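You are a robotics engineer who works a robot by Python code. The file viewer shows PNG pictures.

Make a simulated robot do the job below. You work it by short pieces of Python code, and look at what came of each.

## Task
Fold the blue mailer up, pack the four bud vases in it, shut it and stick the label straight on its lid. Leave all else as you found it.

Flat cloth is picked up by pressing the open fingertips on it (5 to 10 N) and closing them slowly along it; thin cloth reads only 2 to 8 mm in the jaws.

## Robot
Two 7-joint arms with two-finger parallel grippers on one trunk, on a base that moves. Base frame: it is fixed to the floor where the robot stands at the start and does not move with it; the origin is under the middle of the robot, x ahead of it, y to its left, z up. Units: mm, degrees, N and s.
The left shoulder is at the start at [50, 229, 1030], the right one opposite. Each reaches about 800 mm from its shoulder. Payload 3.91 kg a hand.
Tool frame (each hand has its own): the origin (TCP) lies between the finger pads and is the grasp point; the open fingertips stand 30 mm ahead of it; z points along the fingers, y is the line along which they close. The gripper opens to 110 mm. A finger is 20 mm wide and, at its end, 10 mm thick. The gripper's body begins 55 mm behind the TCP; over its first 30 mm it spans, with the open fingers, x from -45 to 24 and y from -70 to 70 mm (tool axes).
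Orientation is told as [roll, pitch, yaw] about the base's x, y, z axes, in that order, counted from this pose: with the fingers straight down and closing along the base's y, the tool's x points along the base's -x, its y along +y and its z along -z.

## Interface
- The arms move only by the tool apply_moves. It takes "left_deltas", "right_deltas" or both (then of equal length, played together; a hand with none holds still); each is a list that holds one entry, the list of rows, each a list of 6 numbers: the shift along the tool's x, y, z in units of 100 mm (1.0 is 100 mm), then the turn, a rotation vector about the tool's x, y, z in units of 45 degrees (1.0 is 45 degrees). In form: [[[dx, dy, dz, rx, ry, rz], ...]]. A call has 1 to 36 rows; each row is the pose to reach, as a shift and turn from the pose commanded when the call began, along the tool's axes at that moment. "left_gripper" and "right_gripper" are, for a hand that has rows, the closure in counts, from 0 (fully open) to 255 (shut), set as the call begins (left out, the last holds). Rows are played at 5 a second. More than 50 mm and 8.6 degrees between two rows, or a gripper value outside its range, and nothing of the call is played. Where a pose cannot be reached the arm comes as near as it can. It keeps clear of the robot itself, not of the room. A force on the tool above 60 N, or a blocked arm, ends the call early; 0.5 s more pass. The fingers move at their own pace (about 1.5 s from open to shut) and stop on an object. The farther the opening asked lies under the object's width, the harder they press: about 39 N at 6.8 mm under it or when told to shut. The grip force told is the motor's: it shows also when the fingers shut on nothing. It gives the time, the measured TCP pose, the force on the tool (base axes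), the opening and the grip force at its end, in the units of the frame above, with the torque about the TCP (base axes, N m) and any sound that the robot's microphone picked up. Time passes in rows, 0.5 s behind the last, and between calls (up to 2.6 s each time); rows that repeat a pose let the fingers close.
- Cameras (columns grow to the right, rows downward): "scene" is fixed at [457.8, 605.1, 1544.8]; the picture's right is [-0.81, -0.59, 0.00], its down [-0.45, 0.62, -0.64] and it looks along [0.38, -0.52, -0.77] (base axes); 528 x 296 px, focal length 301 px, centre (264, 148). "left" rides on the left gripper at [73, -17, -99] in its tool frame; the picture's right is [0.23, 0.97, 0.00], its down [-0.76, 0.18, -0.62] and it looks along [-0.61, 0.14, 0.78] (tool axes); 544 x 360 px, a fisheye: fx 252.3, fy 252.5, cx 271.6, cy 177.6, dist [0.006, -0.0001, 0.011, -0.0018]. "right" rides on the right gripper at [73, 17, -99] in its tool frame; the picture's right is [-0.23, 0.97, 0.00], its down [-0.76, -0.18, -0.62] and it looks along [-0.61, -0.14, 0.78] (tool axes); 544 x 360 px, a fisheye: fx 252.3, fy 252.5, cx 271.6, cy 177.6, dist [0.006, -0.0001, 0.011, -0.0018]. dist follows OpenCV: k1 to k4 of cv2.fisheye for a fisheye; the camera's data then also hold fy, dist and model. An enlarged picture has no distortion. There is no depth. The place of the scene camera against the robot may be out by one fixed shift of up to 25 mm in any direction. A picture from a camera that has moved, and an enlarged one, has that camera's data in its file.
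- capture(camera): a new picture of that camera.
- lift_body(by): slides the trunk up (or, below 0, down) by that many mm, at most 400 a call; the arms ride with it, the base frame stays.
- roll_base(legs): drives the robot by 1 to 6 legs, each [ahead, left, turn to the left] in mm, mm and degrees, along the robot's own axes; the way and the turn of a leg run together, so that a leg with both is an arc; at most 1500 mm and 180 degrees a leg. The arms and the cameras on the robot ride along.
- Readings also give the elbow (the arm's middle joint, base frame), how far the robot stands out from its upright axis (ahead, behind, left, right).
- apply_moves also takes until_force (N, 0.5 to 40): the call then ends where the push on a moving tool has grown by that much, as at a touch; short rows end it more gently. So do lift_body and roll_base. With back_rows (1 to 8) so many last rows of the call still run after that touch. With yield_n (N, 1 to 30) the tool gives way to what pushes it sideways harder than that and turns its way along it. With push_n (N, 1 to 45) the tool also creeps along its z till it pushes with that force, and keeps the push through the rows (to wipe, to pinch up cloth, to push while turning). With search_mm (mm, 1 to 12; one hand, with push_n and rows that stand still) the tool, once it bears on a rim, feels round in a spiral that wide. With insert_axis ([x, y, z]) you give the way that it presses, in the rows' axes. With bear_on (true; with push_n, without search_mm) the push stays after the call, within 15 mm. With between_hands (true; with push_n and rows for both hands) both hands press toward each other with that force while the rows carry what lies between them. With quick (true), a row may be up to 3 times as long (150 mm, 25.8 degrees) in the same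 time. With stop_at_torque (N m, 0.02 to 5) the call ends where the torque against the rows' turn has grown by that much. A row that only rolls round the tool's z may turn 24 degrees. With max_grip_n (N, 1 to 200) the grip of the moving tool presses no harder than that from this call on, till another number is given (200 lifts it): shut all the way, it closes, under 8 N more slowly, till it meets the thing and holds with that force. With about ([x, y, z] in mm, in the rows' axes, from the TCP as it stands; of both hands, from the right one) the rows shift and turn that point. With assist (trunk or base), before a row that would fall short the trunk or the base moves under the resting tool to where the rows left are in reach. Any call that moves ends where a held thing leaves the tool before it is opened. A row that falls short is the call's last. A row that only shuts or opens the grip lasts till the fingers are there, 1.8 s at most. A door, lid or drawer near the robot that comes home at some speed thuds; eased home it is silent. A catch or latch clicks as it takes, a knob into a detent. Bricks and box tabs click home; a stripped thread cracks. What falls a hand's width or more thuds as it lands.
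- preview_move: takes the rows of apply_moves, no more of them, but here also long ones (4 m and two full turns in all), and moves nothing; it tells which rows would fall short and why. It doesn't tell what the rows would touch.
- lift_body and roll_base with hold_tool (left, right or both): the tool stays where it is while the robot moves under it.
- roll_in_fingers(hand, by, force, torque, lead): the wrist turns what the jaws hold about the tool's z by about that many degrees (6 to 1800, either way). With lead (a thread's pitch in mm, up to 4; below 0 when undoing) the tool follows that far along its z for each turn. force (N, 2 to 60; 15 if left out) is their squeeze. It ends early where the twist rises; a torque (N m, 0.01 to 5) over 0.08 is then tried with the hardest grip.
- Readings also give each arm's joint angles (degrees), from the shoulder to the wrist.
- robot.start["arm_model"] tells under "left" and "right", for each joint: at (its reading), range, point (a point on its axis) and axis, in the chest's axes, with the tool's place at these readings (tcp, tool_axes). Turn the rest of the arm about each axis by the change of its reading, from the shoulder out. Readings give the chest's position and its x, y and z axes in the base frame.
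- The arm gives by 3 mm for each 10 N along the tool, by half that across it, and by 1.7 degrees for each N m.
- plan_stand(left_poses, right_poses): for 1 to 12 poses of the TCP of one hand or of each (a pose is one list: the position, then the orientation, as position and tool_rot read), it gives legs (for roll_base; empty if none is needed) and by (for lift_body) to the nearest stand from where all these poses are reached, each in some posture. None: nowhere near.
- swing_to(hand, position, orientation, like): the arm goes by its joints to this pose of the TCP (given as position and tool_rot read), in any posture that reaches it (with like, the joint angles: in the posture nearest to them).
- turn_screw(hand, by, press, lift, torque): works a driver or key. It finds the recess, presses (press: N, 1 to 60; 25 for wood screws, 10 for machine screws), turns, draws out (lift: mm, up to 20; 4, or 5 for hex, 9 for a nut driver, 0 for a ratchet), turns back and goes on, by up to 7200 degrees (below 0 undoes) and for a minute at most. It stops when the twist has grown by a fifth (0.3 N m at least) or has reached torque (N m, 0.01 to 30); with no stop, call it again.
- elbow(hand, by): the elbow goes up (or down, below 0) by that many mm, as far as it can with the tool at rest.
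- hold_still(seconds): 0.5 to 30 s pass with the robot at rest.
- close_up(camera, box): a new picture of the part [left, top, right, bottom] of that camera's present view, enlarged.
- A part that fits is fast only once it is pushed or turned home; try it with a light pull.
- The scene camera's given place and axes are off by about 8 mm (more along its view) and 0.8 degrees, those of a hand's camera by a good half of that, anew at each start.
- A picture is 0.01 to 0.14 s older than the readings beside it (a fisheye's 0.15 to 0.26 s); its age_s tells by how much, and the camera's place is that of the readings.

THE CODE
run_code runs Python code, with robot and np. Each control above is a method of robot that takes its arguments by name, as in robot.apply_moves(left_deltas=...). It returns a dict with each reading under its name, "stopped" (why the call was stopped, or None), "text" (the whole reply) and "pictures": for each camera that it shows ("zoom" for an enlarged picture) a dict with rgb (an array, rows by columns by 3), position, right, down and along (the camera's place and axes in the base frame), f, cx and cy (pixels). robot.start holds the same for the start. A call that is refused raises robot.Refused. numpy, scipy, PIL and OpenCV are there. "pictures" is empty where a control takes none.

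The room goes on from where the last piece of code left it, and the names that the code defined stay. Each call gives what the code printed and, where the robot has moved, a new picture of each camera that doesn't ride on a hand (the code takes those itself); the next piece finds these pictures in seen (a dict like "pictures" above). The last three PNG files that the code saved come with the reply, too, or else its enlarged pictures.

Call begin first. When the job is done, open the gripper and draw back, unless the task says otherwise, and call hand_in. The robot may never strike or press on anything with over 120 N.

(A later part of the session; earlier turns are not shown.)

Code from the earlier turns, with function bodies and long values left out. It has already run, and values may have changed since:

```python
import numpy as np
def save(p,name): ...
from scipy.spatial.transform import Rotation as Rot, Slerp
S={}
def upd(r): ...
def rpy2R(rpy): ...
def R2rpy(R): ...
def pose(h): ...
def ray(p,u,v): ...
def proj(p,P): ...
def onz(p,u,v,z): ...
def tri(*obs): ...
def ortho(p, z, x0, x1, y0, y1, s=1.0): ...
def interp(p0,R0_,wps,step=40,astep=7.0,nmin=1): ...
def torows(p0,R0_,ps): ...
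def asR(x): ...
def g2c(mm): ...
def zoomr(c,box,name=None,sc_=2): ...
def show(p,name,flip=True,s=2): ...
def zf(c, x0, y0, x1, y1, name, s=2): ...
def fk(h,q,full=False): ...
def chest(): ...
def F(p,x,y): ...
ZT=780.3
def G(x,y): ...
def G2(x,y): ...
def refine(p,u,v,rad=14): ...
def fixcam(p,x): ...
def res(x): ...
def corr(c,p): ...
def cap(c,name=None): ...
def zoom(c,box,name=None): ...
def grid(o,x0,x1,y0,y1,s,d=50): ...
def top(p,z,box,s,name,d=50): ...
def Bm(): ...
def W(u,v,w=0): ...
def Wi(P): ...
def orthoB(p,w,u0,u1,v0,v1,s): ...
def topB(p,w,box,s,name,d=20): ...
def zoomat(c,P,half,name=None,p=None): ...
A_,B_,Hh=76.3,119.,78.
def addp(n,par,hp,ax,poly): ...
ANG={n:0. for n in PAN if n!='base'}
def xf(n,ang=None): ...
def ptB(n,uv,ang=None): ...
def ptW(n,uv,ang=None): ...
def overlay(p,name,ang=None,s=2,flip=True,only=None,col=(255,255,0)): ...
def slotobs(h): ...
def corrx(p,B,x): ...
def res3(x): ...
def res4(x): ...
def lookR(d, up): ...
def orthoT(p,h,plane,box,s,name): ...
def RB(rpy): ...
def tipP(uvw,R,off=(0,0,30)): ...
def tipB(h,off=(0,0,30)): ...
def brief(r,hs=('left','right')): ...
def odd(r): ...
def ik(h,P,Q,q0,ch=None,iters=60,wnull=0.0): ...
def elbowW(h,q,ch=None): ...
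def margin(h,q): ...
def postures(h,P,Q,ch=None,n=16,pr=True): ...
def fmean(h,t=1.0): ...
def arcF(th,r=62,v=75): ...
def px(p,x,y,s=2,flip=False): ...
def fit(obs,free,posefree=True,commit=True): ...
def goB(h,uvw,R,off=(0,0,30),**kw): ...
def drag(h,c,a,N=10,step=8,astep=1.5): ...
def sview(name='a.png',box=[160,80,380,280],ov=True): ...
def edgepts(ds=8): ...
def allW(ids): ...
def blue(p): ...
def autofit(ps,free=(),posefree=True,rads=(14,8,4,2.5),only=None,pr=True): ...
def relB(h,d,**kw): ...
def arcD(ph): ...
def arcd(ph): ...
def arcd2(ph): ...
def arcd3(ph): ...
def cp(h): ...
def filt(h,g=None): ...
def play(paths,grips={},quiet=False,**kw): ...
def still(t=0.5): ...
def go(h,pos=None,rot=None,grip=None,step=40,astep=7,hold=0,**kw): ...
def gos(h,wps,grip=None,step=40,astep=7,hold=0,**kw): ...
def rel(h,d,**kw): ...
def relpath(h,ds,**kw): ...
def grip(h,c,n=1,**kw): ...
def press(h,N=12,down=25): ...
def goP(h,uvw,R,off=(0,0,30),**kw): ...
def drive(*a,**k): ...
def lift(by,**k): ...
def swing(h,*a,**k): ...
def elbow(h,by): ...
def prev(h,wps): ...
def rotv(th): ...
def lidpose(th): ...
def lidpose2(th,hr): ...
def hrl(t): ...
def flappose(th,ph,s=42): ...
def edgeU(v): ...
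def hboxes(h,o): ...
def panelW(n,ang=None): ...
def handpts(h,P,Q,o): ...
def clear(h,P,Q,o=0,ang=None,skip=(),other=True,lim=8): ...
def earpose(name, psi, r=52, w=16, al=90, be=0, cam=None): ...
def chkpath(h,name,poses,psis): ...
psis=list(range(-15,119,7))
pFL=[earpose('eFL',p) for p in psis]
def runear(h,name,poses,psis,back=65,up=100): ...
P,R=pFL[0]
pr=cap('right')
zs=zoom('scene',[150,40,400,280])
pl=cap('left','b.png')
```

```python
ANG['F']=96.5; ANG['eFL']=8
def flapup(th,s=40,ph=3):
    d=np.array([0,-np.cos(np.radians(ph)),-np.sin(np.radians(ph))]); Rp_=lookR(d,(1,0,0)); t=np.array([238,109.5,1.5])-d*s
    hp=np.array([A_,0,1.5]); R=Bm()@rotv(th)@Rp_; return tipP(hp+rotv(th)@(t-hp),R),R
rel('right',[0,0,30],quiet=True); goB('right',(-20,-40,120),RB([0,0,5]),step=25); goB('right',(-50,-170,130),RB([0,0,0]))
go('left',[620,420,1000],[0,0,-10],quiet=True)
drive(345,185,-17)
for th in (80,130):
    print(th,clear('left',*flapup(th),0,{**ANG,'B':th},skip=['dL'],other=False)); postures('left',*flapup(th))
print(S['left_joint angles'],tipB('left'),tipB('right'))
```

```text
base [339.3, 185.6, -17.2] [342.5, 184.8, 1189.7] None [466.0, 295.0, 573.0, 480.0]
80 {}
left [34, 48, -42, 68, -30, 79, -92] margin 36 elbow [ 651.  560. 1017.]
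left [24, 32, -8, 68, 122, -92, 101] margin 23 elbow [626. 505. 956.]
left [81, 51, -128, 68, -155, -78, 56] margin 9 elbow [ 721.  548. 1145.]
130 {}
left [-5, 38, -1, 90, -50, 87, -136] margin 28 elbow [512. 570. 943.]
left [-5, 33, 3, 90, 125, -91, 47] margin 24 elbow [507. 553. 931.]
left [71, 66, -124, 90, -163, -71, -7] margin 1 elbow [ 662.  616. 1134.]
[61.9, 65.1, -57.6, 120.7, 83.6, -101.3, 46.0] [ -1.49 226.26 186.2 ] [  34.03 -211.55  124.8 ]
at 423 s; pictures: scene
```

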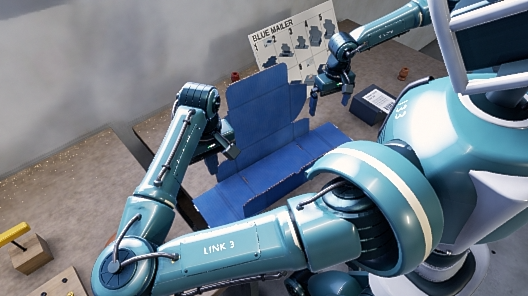

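```python
Rr=RB([0,0,0]); goB('right',(-50,-218,110),Rr); goP('right',(-52,-218,14),Rr,step=25); press('right',30)
P,R=flapup(80.5,s=105)
Rm=Bm()@lookR((0,-0.5,-0.87),(0,1,0))
wp=[(tipP((20,260,170),Rm),Rm),(tipP((80,240,175),R),R),(P,R)]
ok=prev('left',wp+[flapup(t) for t in range(80,131,10)])
```

```text
right press [ -52.78 -216.7     1.5 ] [-4.9, -4.5, 28.3] [-0.02, 0.14, -0.03]
left every row is in reach
at 429 s; pictures: scene
```

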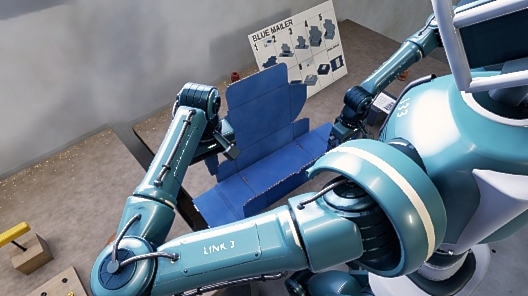

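```python
for w in wp:
    gos('left',[w],grip=g2c(50),step=25,astep=6,quiet=True); print(tipB('left'),S['left_elbow'],S['left_joint angles'])
    if S['left_elbow'][2]<930: break
still(); pl=cap('left'); overlay(pl,'a.png')
```

```text
[ 18.83 259.99 172.17] [614.4, 650.0, 1147.7] [48.0, 76.9, -51.0, 103.1, 109.2, -78.6, -69.7]
t=437.3
  left: tipB=[ 66.6 246.  172.2] rot=[66.2, 18.3, -174.2] F=[0.7, 0.3, 0.2] open=49.7 g=0.1 q=[1, 33, 22, 101, 95, -83, -172]
  [left hand out of reach, approached as far as the arm can] row 17 (row 17: joint 7 at its end (1 is at the shoulder); short by 2.0 mm and 4.0 degrees)
  [right_still pressing with] 30
Traceback (most recent call last):
  File "code73", line 3, in <module>
    gos('left',[w],grip=g2c(50),step=25,astep=6,quiet=True); print(tipB('left'),S['left_elbow'],S['left_joint angles'])
    ~~~^^^^^^^^^^^^^^^^^^^^^^^^^^^^^^^^^^^^^^^^^^^^^^^^^^^^
  File "code50", line 40, in gos
    return play({h:ps},{h:grip},**kw)
  File "code50", line 28, in play
    if any('out of reach' in k for k in r) and not NOSTOP[0]: raise RuntimeError('out of reach')
                                                              ^^^^^^^^^^^^^^^^^^^^^^^^^^^^^^^^^^
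RuntimeError: out of reach
at 437 s; pictures: scene
```

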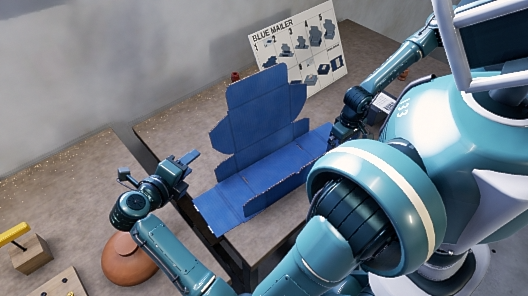

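```python
print(S['left_elbow'])
def flapdn(th,s=40,ph=3):
    P,R=flapup(th,s,ph); return P,R@np.diag([-1.,-1,1])
for th in (80,100,115,130): print(th,clear('left',*flapdn(th),3,{**ANG,'B':th},skip=['dL'],other=False))
P,Q=cp('left')
for sg in (1,-1):
    wp=[(P+[0,0,15],Q@Rot.from_rotvec([0,0,sg*np.radians(a)]).as_matrix()) for a in (60,120,175)]
    print(sg); prev('left',wp)
```

```text
[533.0, 550.5, 937.6]
80 {}
100 {}
115 {}
130 {}
1
left left hand would fall short: row 1, 2, 3 (row 1: joint 7 at its end (1 is at the shoulder); short by 15.0 mm and 59.0 degrees; another posture of the arm reaches the last pose; with assist the robot looks for a place from which the rows are in reach)
-1
left every row is in reach
at 437 s; pictures: scene
```

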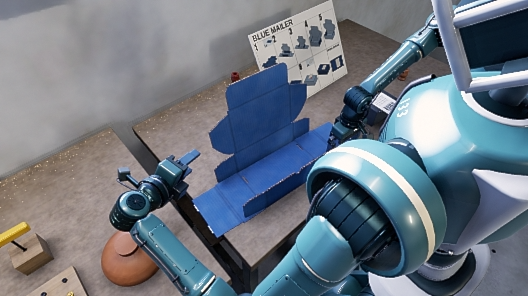

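```python
gos('left',wp,quiet=True)
gos('left',[flapdn(80.5,105)],step=20,quiet=True); print(S['left_elbow'],S['left_joint angles'])
elbow('left',60)
prev('left',[flapdn(t) for t in range(80,131,10)])
still(); pl=cap('left'); overlay(pl,'a.png')
```

```text
[639.7, 494.5, 963.3] [27.8, 29.1, 5.9, 56.1, 112.3, -107.6, -81.2]
left elbow [651.0, 562.8, 1022.8] [33.9, 47.7, -35.5, 56.3, 147.3, -92.1, -93.8]
left every row is in reach
at 447 s; pictures: scene, a.png
```

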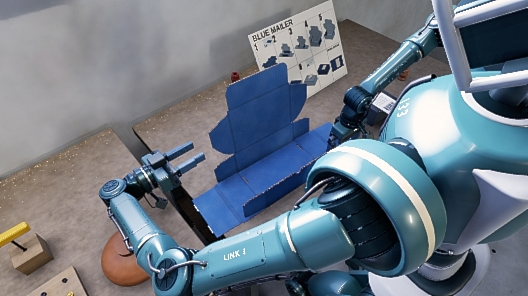

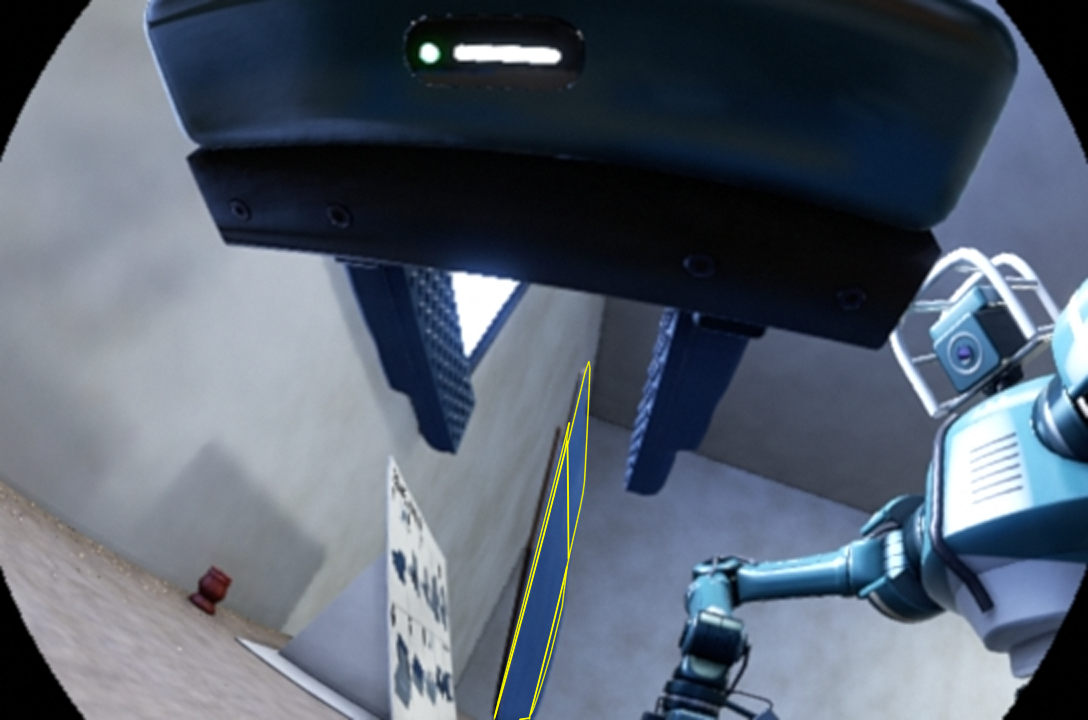

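```python
gos('left',[flapdn(80.5,40,2)],step=12,quiet=True,until_force=3); print(S['stopped'],tipB('left'))
grip('left',255,n=3,max_grip_n=8); last=80
for th in (95,110,120,130):
    gos('left',[flapdn(t,40,2) for t in np.arange(last+2.5,th+.1,2.5)],quiet=True); last=th
    f=Bm().T@fmean('left',0.6); print(th,tipB('left'),f,S['left_ft_torque'],S['left_elbow'],S['left_opening'],S['right_force'])
    if np.linalg.norm(f)>14 or S['left_elbow'][2]<900: break
ANG['B']=last; z=sview(box=[150,40,400,280])
still(5)
gos('left',[flapdn(t,40,2) for t in np.arange(last-2.5,89,-2.5)],quiet=True); print(Bm().T@fmean('left',0.6))
grip('left',g2c(60),n=3); gos('left',[flapdn(90,100,2)],step=15,quiet=True); still(3)
ANG['B']=90; zs=zoom('scene',[150,40,400,280]); autofit([zs],['B','dL'],posefree=False); overlay(zs,'b.png',flip=False); overlay(cap('left'),'c.png')
```

```text
None [103.43 151.18 161.34]
95 [ 60.1  150.98 162.82] [0.8  1.57 0.69] [-0.14, -0.04, 0.06] [612.4, 573.2, 999.8] 2.8 [-5.5, -5.0, 30.3]
110 [ 19.24 150.36 154.27] [0.3  4.07 2.04] [-0.12, -0.04, 0.11] [578.2, 593.0, 996.0] 2.8 [-4.5, -4.6, 29.6]
120 [ -4.4  151.17 141.19] [1.49 2.41 1.06] [-0.03, -0.07, 0.16] [560.0, 600.5, 990.9] 2.8 [-5.1, -4.7, 28.9]
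130 [-29.03 150.72 125.68] [2.68 4.5  1.56] [-0.19, -0.04, 0.18] [530.3, 596.7, 975.8] 2.6 [-5.3, -4.9, 30.1]
[-0.37  5.2   3.11]
fit [725.98 126.89] -17.19 {'B': (91.0, 3), 'dL': (6.0, 27)} n 236 med 0.01
at 477 s; pictures: scene, a.png, b.png, c.png
```

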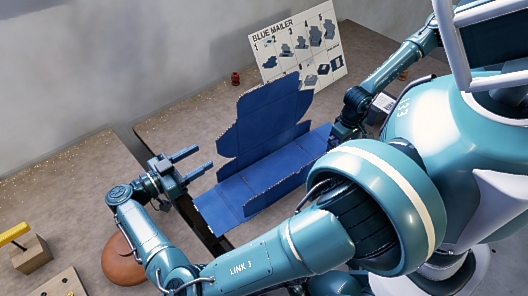

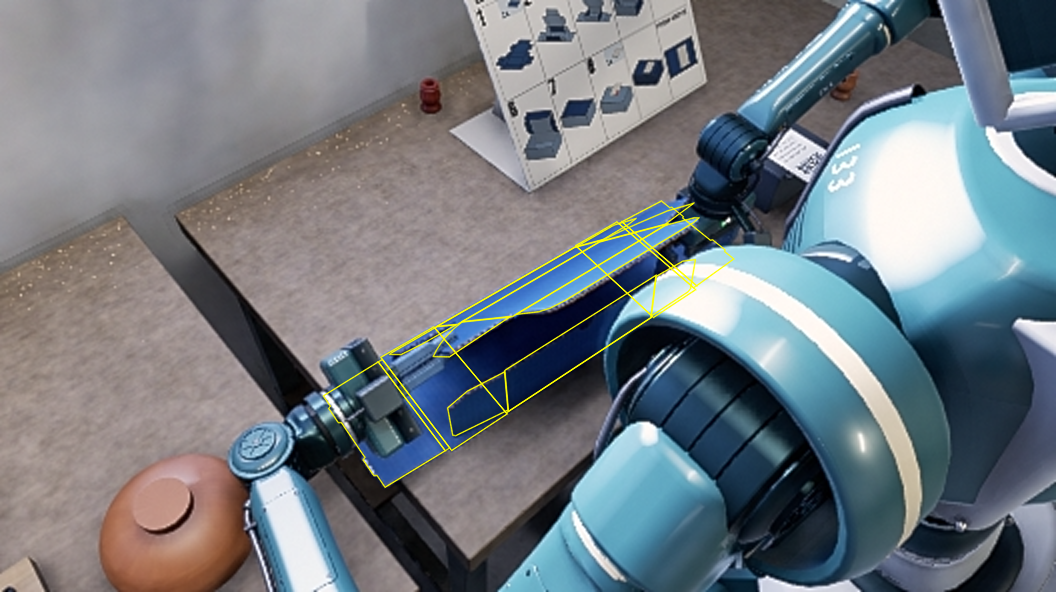

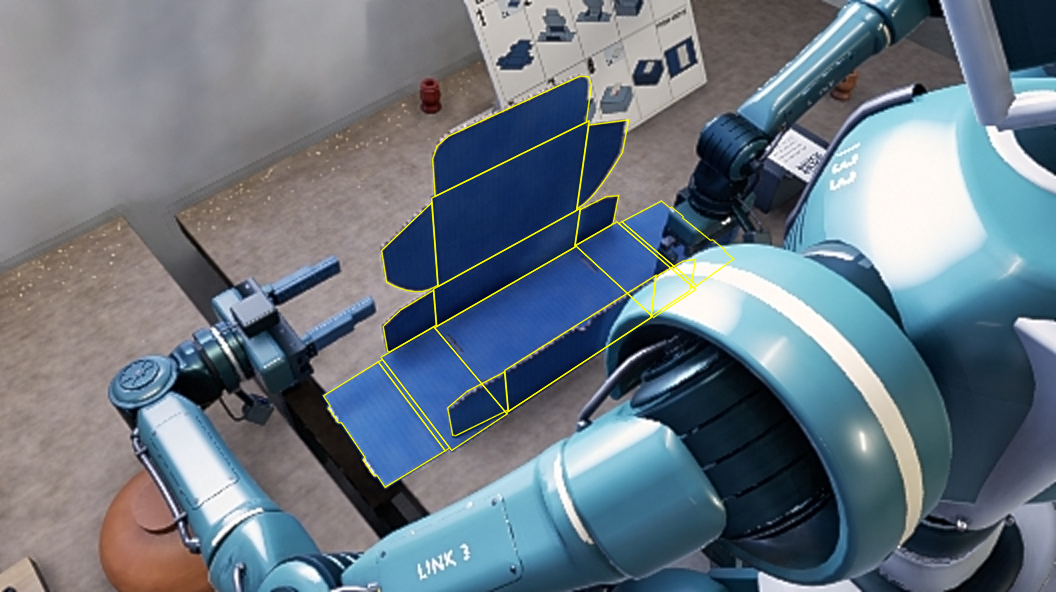

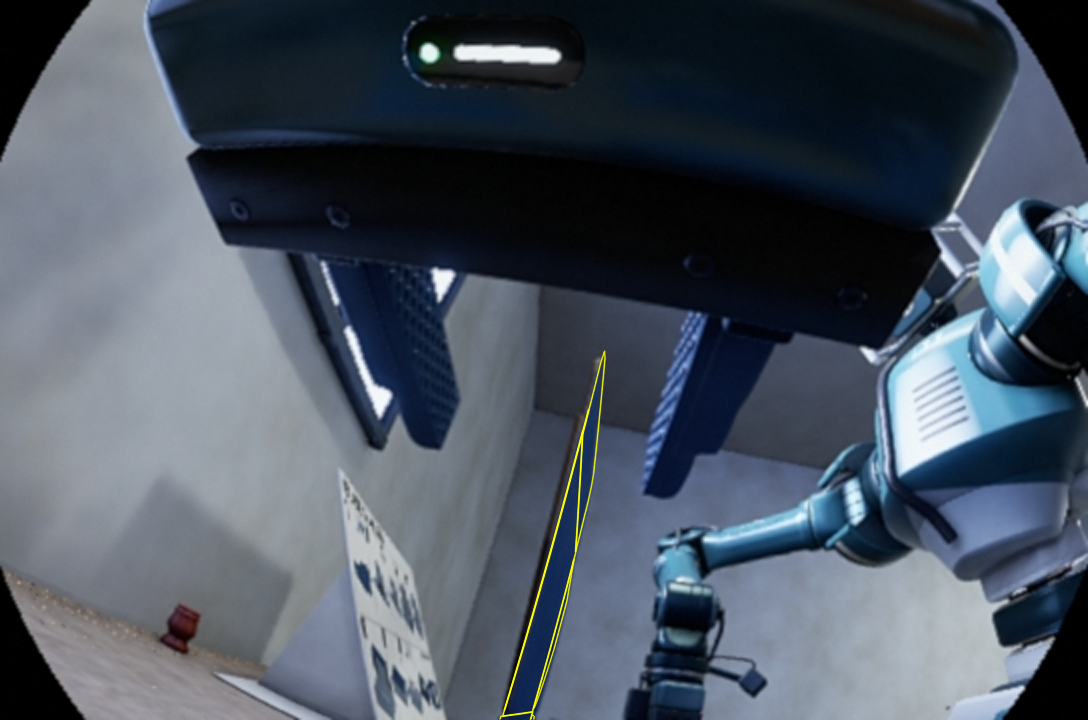

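```python
gos('left',[flapdn(90.5,40,2)],step=12,quiet=True,until_force=3); print(S['stopped'])
grip('left',255,n=3,max_grip_n=8)
gos('left',[flapdn(t,40,2-(90-t)*0.8) for t in np.arange(89,80.9,-2)],quiet=True); print(Bm().T@fmean('left',1.5))
gos('left',[flapdn(86,40,-2)],quiet=True)
grip('left',g2c(60),n=3); gos('left',[flapdn(86,100,-2)],step=15,quiet=True); still(3)
ANG['B']=87; zs=zoom('scene',[150,40,400,280]); autofit([zs],['B','dL'],posefree=False); overlay(zs,'b.png',flip=False); overlay(cap('left'),'c.png')
```

```text
None
[-0.27  2.29  0.63]
fit [725.98 126.89] -17.19 {'B': (88.9, 2), 'dL': (4.5, 27)} n 229 med 0.02
at 495 s; pictures: scene, b.png, c.png
```

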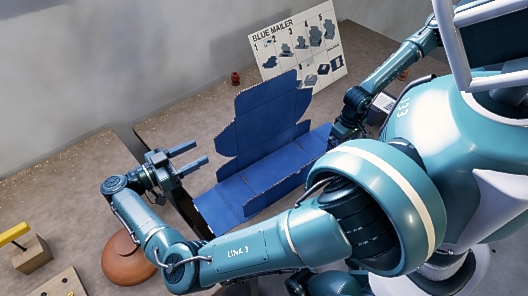

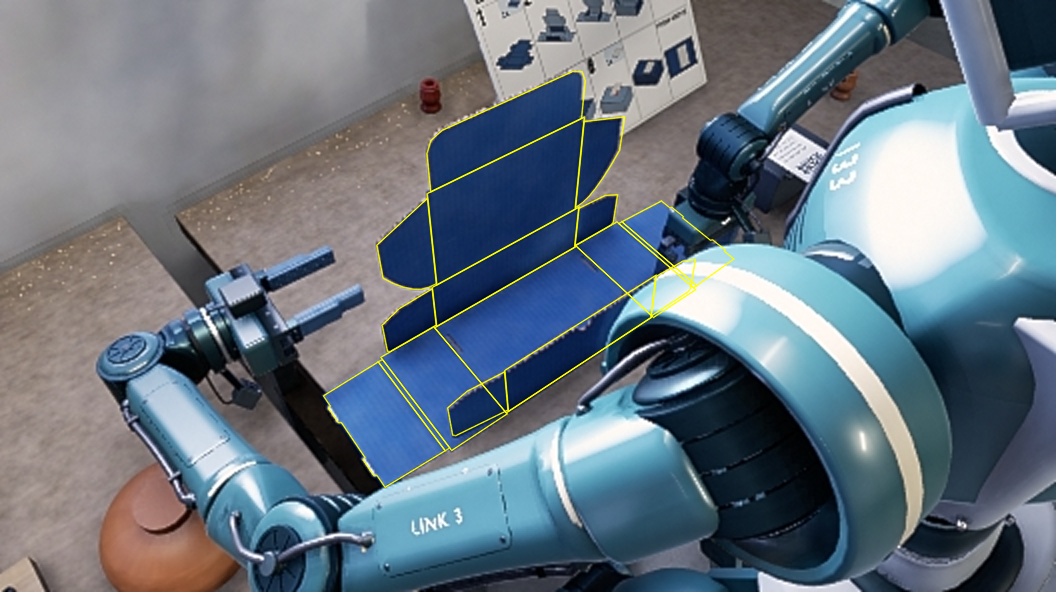

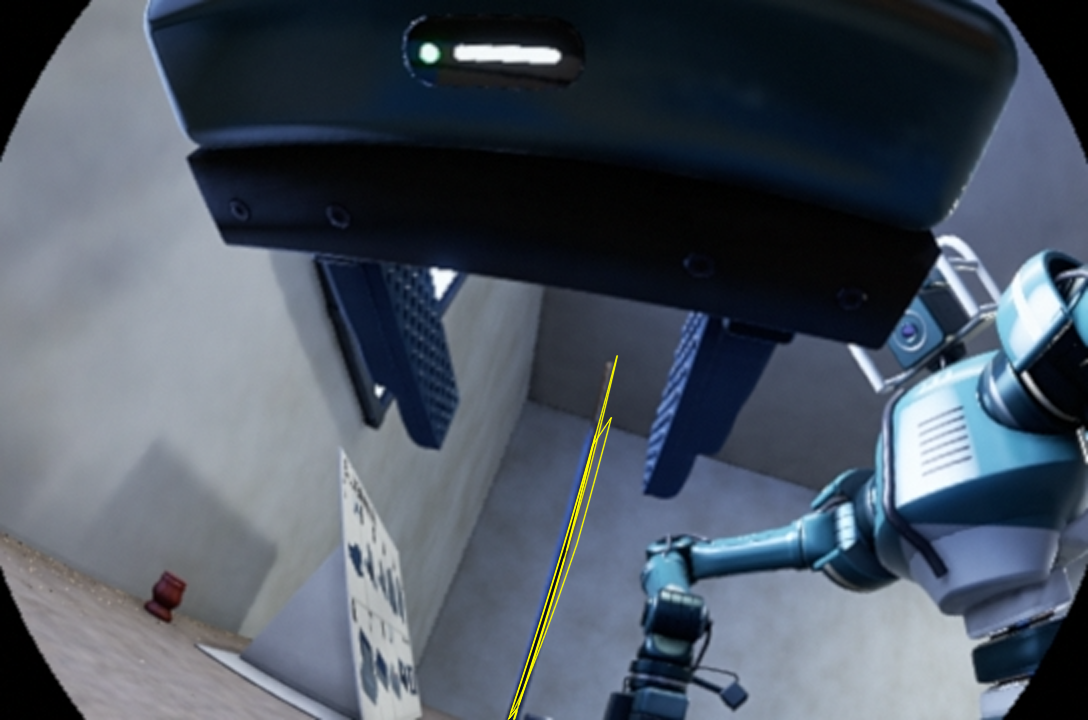

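```python
gos('left',[flapdn(88,40,0)],step=12,quiet=True,until_force=3); print(S['stopped'])
grip('left',255,n=3,max_grip_n=8)
gos('left',[flapdn(t,40,-3) for t in np.arange(86,77.9,-2)],quiet=True); print(Bm().T@fmean('left',1.5))
gos('left',[flapdn(85,40,-1)],quiet=True)
grip('left',g2c(60),n=3); gos('left',[flapdn(85,100,-1)],step=15,quiet=True); still(3)
ANG['B']=87; zs=zoom('scene',[150,40,400,280]); autofit([zs],['B','dL'],posefree=False)
```

```text
None
[-0.43 -2.55  0.24]
fit [725.98 126.89] -17.19 {'B': (89.0, 1), 'dL': (4.4, 27)} n 224 med 0.03
at 512 s; pictures: scene, 620_zoom.png
```

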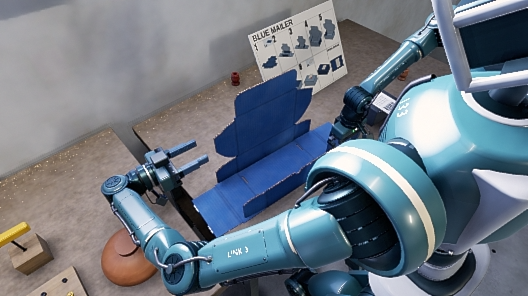

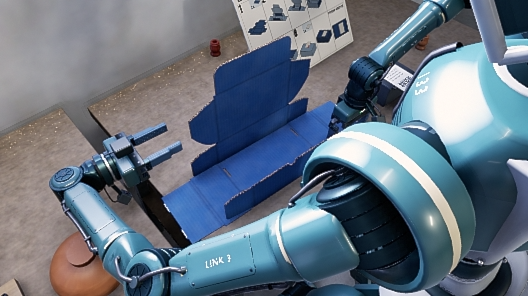

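```python
ANG['B']=88.7; ANG['dL']=3
def earpose(name,psi,r=52,gam=15,de=0,wl=6.5,cam=(-1,0,0)):
    s=-1 if name[1]=='F' else 1; t=1 if name[2]=='L' else -1
    ps=np.radians(psi); d=np.array([-s*np.sin(ps),t*np.cos(ps),0]); n=np.array([s*np.cos(ps),t*np.sin(ps),0])
    g,e=np.radians(gam),np.radians(de); b=n*np.sin(g)+np.cos(g)*(np.array([0,0,1])*np.cos(e)+d*np.sin(e))
    R=lookR(-b,cam)
    cs=np.array([R[:,0]*x+R[:,1]*y for x in (-10,10) for y in (-10,10)])
    c=np.array([s*A_,t*116,0])+d*r+n*(1.2-(cs@n).min()); c[2]=wl-cs[:,2].min()
    R=Bm()@R; return tipP(c,R),R
def deB(p): return float(np.interp(p,[-20,35,80,130],[38,38,10,5]))
def gaB(p): return float(np.interp(p,[-20,40,80,130],[12,12,18,18]))
psB=list(range(-14,120,7)); pBL=[earpose('eBL',p,de=deB(p),gam=gaB(p)) for p in psB]; chkpath('left','eBL',pBL,psB)
P,R=pBL[0]; pre=[(P-R[:,2]*110+Bm()@np.array([0,20,0]),R),(P-R[:,2]*60,R)]
for w in pre: print(clear('left',*w))
prev('left',pre+pBL)
```

```text
0 {'dL:body': 5.4}
7 {'L:tip+': 6.4, 'dL:body': 3.0}
14 {'L:tip+': 5.3, 'dL:body': 4.4}
21 {'L:tip+': 5.3, 'dL:body': 4.6}
28 {'L:tip+': 5.6, 'dL:body': 3.1}
35 {'L:tip+': 5.1}
42 {'L:tip+': 5.2}
49 {'L:tip+': 5.5}
56 {'L:tip+': 5.5}
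63 {'L:tip+': 5.5}
70 {'L:tip+': 5.2}
77 {'L:tip+': 5.1}
84 {'L:tip+': 5.2}
91 {'L:tip+': 5.8}
98 {'base:tip+': 7.8, 'base:tip-': 7.9, 'L:tip+': 5.5, 'L:tip-': 7.9}
105 {'base:tip+': 6.1, 'base:tip-': 7.8, 'L:tip+': 5.3}
112 {'base:tip+': 5.1, 'base:tip-': 7.5, 'L:tip+': 5.1}
119 {'base:tip+': 5.6, 'base:tip-': 7.3}
{}
{}
left every row is in reach
at 512 s; pictures: scene
```

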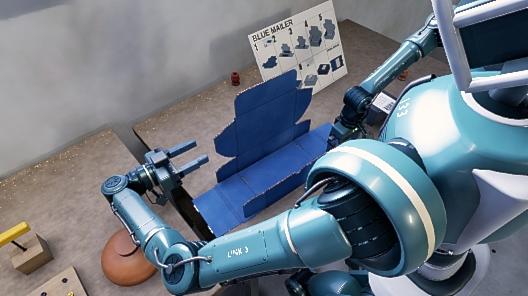

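```python
def deB(p): return float(np.interp(p,[-20,35,80,130],[47,45,12,5]))
def chkpath(h,name,poses,psis,lim=8):
    for (P,R),psi in zip(poses,psis):
        a=dict(ANG); a[name]=max(psi,ANG[name]); c=clear(h,P,R,0,a,skip=[(name,'tip'),('L','tip'),('R','tip'),('base','tip')],lim=lim)
        if c: print(psi,{k:float(v) for k,v in c.items()})
pBL=[earpose('eBL',p,de=deB(p),gam=gaB(p)) for p in psB]; chkpath('left','eBL',pBL,psB,6)
def runear(h,name,poses,psis,back=65,uf=4,hold=3):
    for k in range(0,len(poses),4):
        r=gos(h,poses[k:k+4],step=8,quiet=True,until_force=uf); f=Bm().T@fmean(h,0.5); print(psis[min(k+3,len(psis)-1)],f,r['stopped'])
        if r['stopped'] or np.linalg.norm(f)>6: return False
    still(hold)
    gos(h,[p for p,s in zip(poses,psis) if s>=back][::-1],step=8,quiet=True); return True
P,R=pBL[0]; pre=[(P-R[:,2]*110+Bm()@np.array([0,20,0]),R),(P-R[:,2]*60,R)]
gos('left',pre,grip=255,step=20,astep=6,quiet=True); still(); print(S['left_elbow'],S['left_joint angles'])
gos('left',[(P,R)],step=10,quiet=True,until_force=3); still(); print(S['stopped'],tipB('left'))
ok=runear('left','eBL',pBL,psB)
cap('left','a.png'); sview('b.png',box=[150,60,380,270],ov=False)
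```

```text
0 {'eBL:fin+': 3.9, 'eBL:fin-': 3.5}
7 {'eBL:fin+': 4.6, 'eBL:fin-': 3.5}
14 {'eBL:fin+': 5.6, 'eBL:fin-': 3.4}
21 {'eBL:fin-': 2.9}
28 {'eBL:fin-': 2.3}
35 {'eBL:fin-': 1.5}
42 {'eBL:fin-': 1.2}
49 {'eBL:fin-': 1.0}
56 {'eBL:fin-': 1.0}
63 {'eBL:fin-': 1.5}
70 {'eBL:fin-': 2.2}
77 {'eBL:fin-': 2.7}
84 {'eBL:fin-': 3.2}
91 {'eBL:fin-': 3.0}
98 {'eBL:fin-': 2.3}
105 {'eBL:fin-': 2.5}
112 {'eBL:fin-': 3.2}
119 {'eBL:fin-': 2.8}
t=515.8
  left: tipB=[138.  249.3  96.4] rot=[-48.7, 6.1, -35.0] F=[-0.1, 0.2, 0.2] open=0.0 g=0.1 q=[71, 25, -67, 6, 109, -109, -34]
  [left hand out of reach, approached as far as the arm can] row 17 (row 17: the arm is stretched; short by 4.0 mm and 4.0 degrees)
  [right_still pressing with] 30
Traceback (most recent call last):
  File "code80", line 15, in <module>
    gos('left',pre,grip=255,step=20,astep=6,quiet=True); still(); print(S['left_elbow'],S['left_joint angles'])
    ~~~^^^^^^^^^^^^^^^^^^^^^^^^^^^^^^^^^^^^^^^^^^^^^^^^
  File "code50", line 40, in gos
    return play({h:ps},{h:grip},**kw)
  File "code50", line 28, in play
    if any('out of reach' in k for k in r) and not NOSTOP[0]: raise RuntimeError('out of reach')
                                                              ^^^^^^^^^^^^^^^^^^^^^^^^^^^^^^^^^^
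RuntimeError: out of reach
at 516 s; pictures: scene
```

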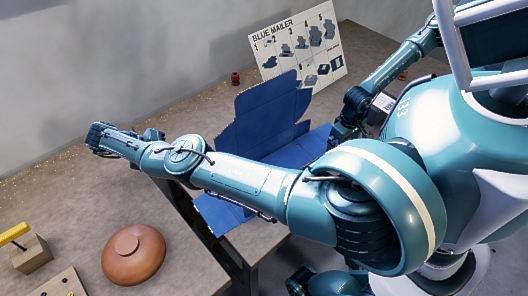

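```python
def gaB(p): return float(np.interp(p,[-10,0,25,45,130],[8,10,17,23,23]))
psB=list(range(-8,120,7))+[121]; pBL=[earpose('eBL',p,de=deB(p),gam=gaB(p)) for p in psB]; chkpath('left','eBL',pBL,psB,5)
P,R=pBL[0]; pre=[(P+Bm()@np.array([0,45,40]),R)]
print(clear('left',*pre[0]))
if prev('left',pre+pBL):
    gos('left',pre,grip=255,step=15,astep=5,quiet=True); still(); print(S['left_elbow'],S['left_joint angles'])
    gos('left',[(P,R)],step=10,quiet=True,until_force=3); still(); print(S['stopped'],tipB('left'))
    overlay(cap('left'),'a.png')
```

```text
-1 {'eBL:fin+': 4.2, 'eBL:fin-': 4.0}
6 {'eBL:fin+': 4.4, 'eBL:fin-': 3.3}
13 {'eBL:fin-': 4.1}
20 {'eBL:fin-': 4.4}
27 {'eBL:fin-': 4.6}
34 {'eBL:fin-': 4.8}
55 {'eBL:fin-': 4.6}
62 {'eBL:fin-': 4.3}
69 {'eBL:fin-': 4.2}
76 {'eBL:fin-': 4.4}
83 {'eBL:fin-': 4.8}
97 {'eBL:fin-': 4.8}
104 {'eBL:fin-': 4.9}
{}
left every row is in reach
[700.9, 523.6, 1058.0] [52.3, 43.4, -58.7, 53.8, 111.9, -91.3, -5.4]
None [ 97.41 164.39  15.47]
at 521 s; pictures: scene, a.png
```

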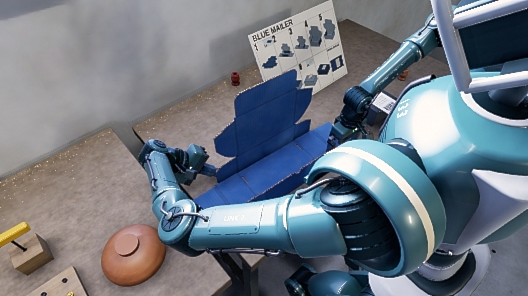

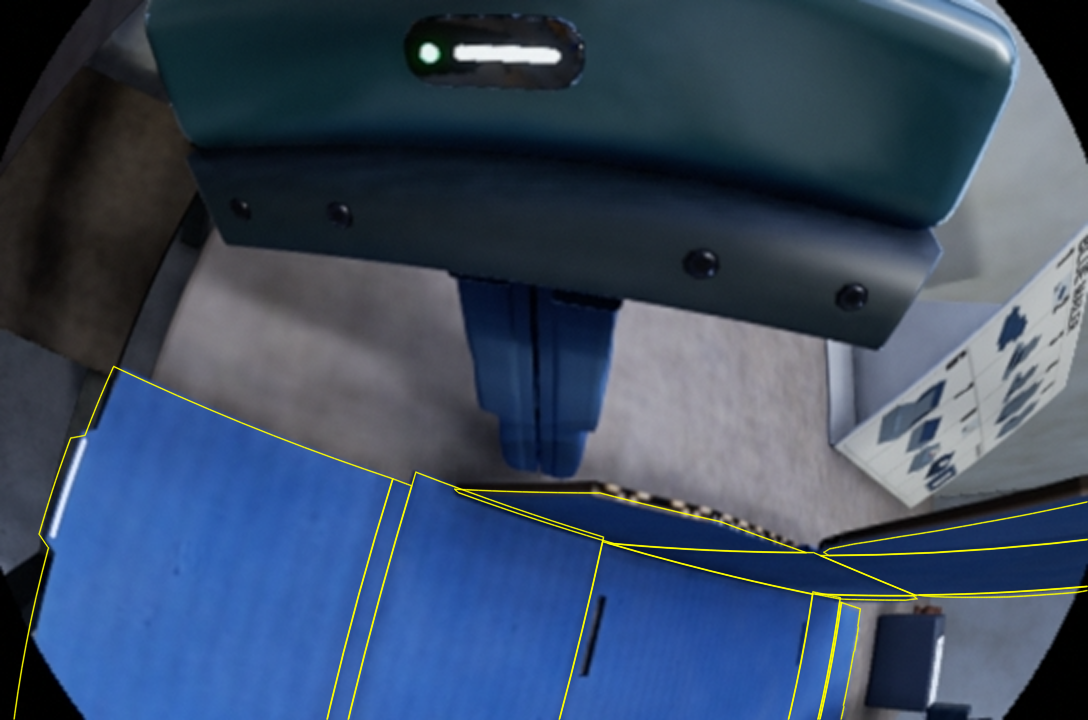

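```python
ok=runear('left','eBL',pBL,psB); print(ok,tipB('left'))
ANG['eBL']=90 if ok else 20
if ok: relB('left',[-8,20,70],step=15,quiet=True)
still(); overlay(cap('left'),'a.png'); sview('b.png',box=[150,60,380,270],ov=False)
```

```text
13 [ 0.69  0.32 -0.13] None
41 [0.67 1.35 0.21] stopped in row 4 (left hand): the force on the tool changed by as much as was asked; the commanded pose now lies on the row's line, as far along as the tool got
False [ 62.95 168.24  14.28]
at 526 s; pictures: scene, a.png, b.png
```

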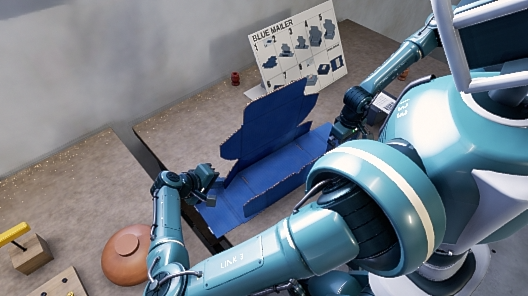

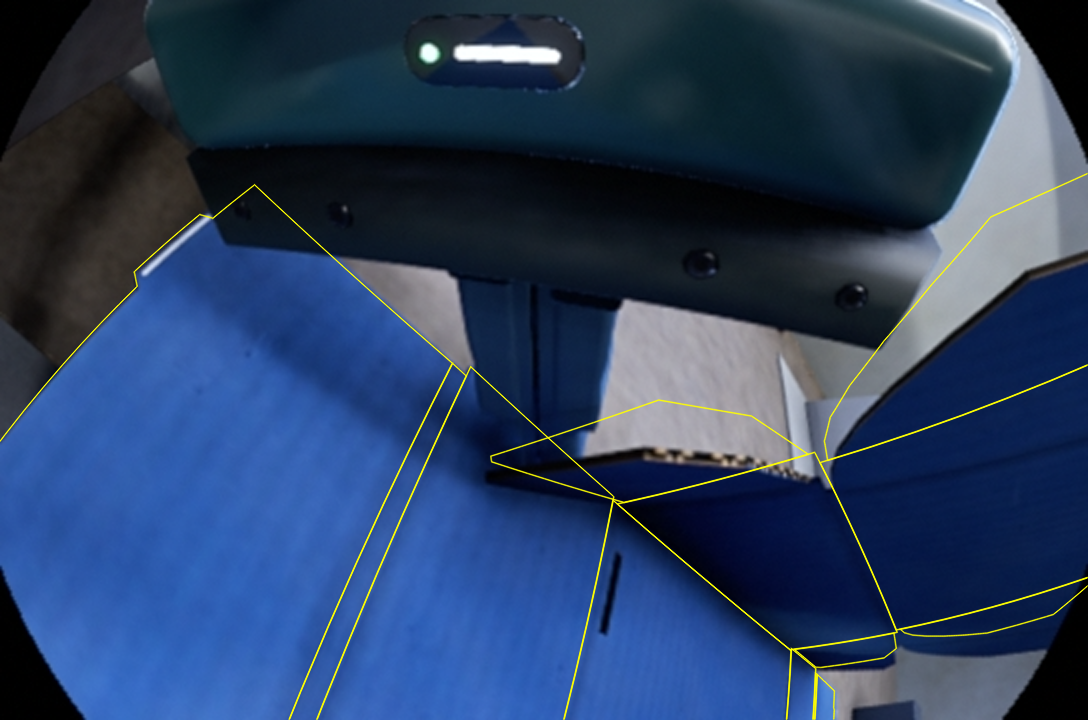

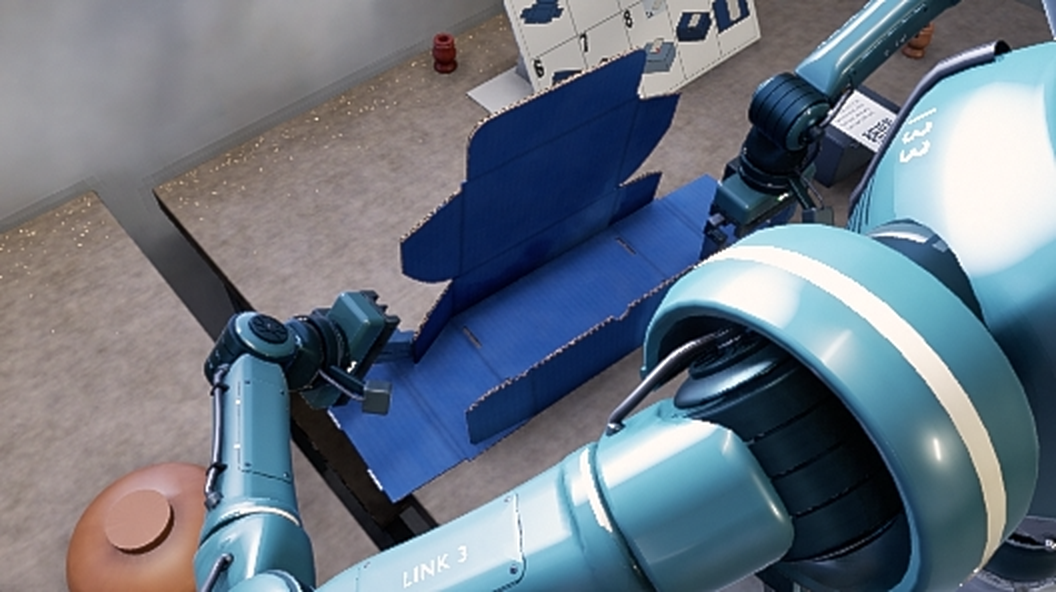

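```python
gos('left',[pBL[2],pBL[1],pBL[0]],step=8,quiet=True); gos('left',pre,step=15,quiet=True)
rel('right',[0,0,40],quiet=True); goB('right',(-45,-235,130),RB([0,0,0])); still(1)
zs=zoom('scene',[150,40,400,280]); ANG['eBL']=5; autofit([zs],['B','eBL'],rads=(8,4,2.5)); overlay(zs,'a.png',flip=False)
Rh=RB([0,0,-90])
wp=[(tipP((-60,-190,150),RB([0,0,-45])),RB([0,0,-45])),(tipP((-25,-130,130),Rh),Rh),(tipP((-2,-85,100),Rh),Rh),(tipP((-2,-85,12),Rh),Rh)]
def chk(h,wps,o=0,lim=6,step=15,**k):
    worst={}
    for P,R in interp(*cp(h),wps,step,7):
        for a,b in clear(h,P,R,o,lim=lim,**k).items(): worst[a]=min(worst.get(a,99),float(b))
    print(h,'clearance',worst); return worst
chk('right',wp,70); prev('right',wp)
```

```text
fit [725.96 126.82] -17.23 {'B': (90.4, 0), 'eBL': (1.4, 9)} n 81 med 0.03
right clearance {}
right every row is in reach
at 532 s; pictures: scene, a.png
```

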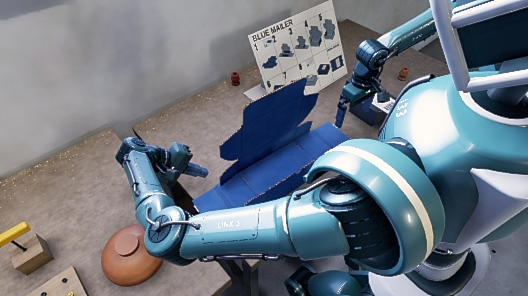

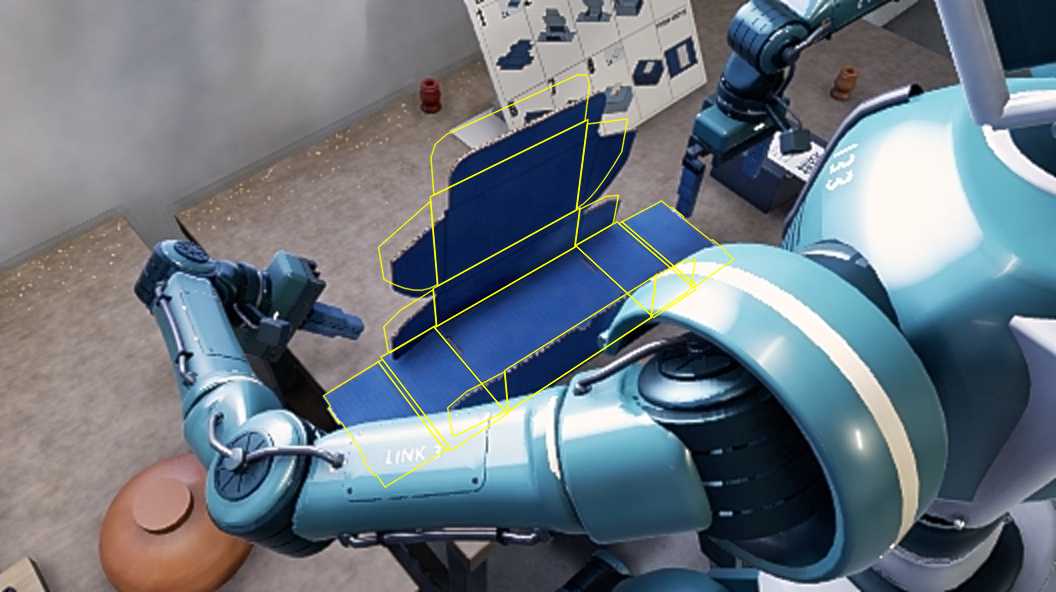

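```python
ANG['B']=97; ANG['eBL']=15; autofit([zs],['B','eBL'],posefree=False,rads=(8,4,2.5))
Rv=RB([0,0,0])
wl=[(tipP((40,235,90),RB([-25,0,-10])),RB([-25,0,-10])),(tipP((-10,235,60),Rv),Rv),(tipP((-10,235,14),Rv),Rv)]
chk('left',wl,0)
if prev('left',wl):
    gos('left',wl,step=20,astep=6,quiet=True); press('left',12)
wp=[(tipP((-60,-190,150),RB([0,0,-45])),RB([0,0,-45])),(tipP((-35,-130,130),Rh),Rh),(tipP((-22,-85,100),Rh),Rh),(tipP((-22,-85,14),Rh),Rh)]
chk('right',wp,50); prev('right',wp)
```

```text
fit [725.96 126.82] -17.23 {'B': (97.4, 2), 'eBL': (12.6, 13)} n 176 med 0.0
left clearance {}
left every row is in reach
left press [-12.18 234.64   2.7 ] [-5.4, 0.8, 12.4] [0.01, 0.12, 0.01]
right clearance {'tuck:body': 0.0, 'lid:body': 0.0, 'dR:body': 0.5, 'F:fin-': 3.5}
right every row is in reach
at 539 s; pictures: scene
```

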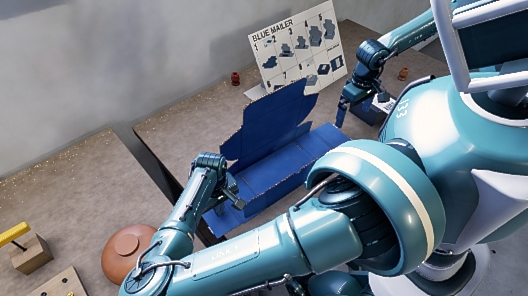

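```python
wp=[(tipP((-70,-190,135),RB([0,0,-45])),RB([0,0,-45])),(tipP((-50,-130,110),Rh),Rh),(tipP((-33,-85,92),Rh),Rh),(tipP((-29,-85,14),Rh),Rh)]
chk('right',wp,20)
gos('right',wp,grip=g2c(20),step=20,astep=6,quiet=True); still()
goB('right',(1,-85,12),Rh,step=5,until_force=4); print(S['stopped'],S['right_force'])
grip('right',0,n=8); still(); print(Bm().T@fmean('right'),tipB('right'),S['right_opening'])
pr=cap('right'); ANG['B']=90; ANG['F']=91; overlay(pr,'a.png'); sview('b.png',box=[150,40,400,280])
```

```text
right clearance {}
None [0.7, 0.4, 0.5]
[-0.19 -0.04  0.1 ] [  2.75 -85.56  13.4 ] 109.5
at 551 s; pictures: scene, a.png, b.png
```

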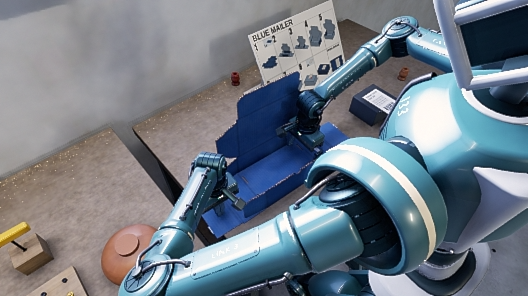

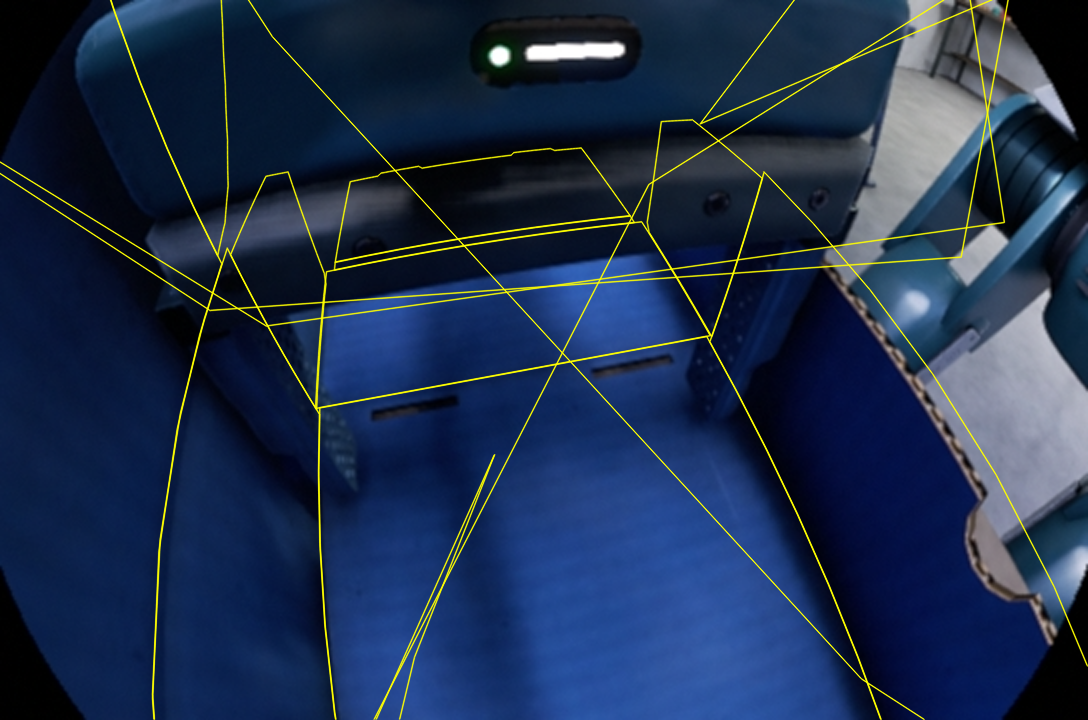

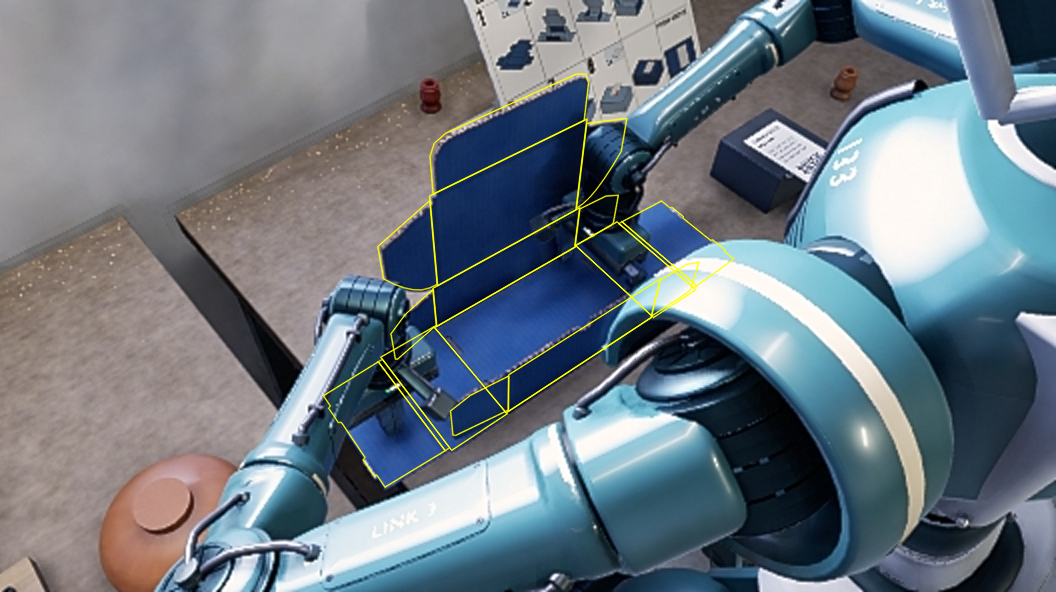

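```python
relpath('right',[(2,0,0),(4,0,0)],quiet=True); print(Bm().T@fmean('right')); press('right',22)
zs=zoom('scene',[150,40,400,280]); autofit([zs],['B'],posefree=False,rads=(8,4,2.5))
rel('left',[0,0,25],quiet=True)
wl=[(tipP((20,245,70),RB([-20,0,-10])),RB([-20,0,-10]))]+pre
chk('left',wl,0); gos('left',wl,step=20,astep=6,quiet=True); still()
gos('left',[pBL[0]],step=10,quiet=True,until_force=3); still()
chkpath('left','eBL',pBL,psB,3)
ok=runear('left','eBL',pBL,psB,uf=5); print(ok,tipB('left'))
ANG['eBL']=90 if ok else 20
if ok: relB('left',[-8,20,70],step=15,quiet=True)
still(); overlay(cap('left'),'a.png'); sview('b.png',box=[150,60,380,270],ov=False)
```

```text
[-1.16  0.11 -0.22]
right press [  6.3  -85.75   2.8 ] [-3.9, -4.8, 21.0] [-0.08, 0.19, -0.03]
fit [725.96 126.82] -17.23 {'B': (87.6, 6)} n 178 med 0.19
left clearance {}
13 [ 0.44 -0.28  0.26] None
41 [ 1.48 -0.12 -0.06] None
69 [-0.07  1.24 -1.01] None
97 [ 0.26  0.77 -0.7 ] None
121 [-0.23  1.11 -0.64] None
True [ 34.21 146.78  13.39]
at 582 s; pictures: scene, a.png, b.png
```

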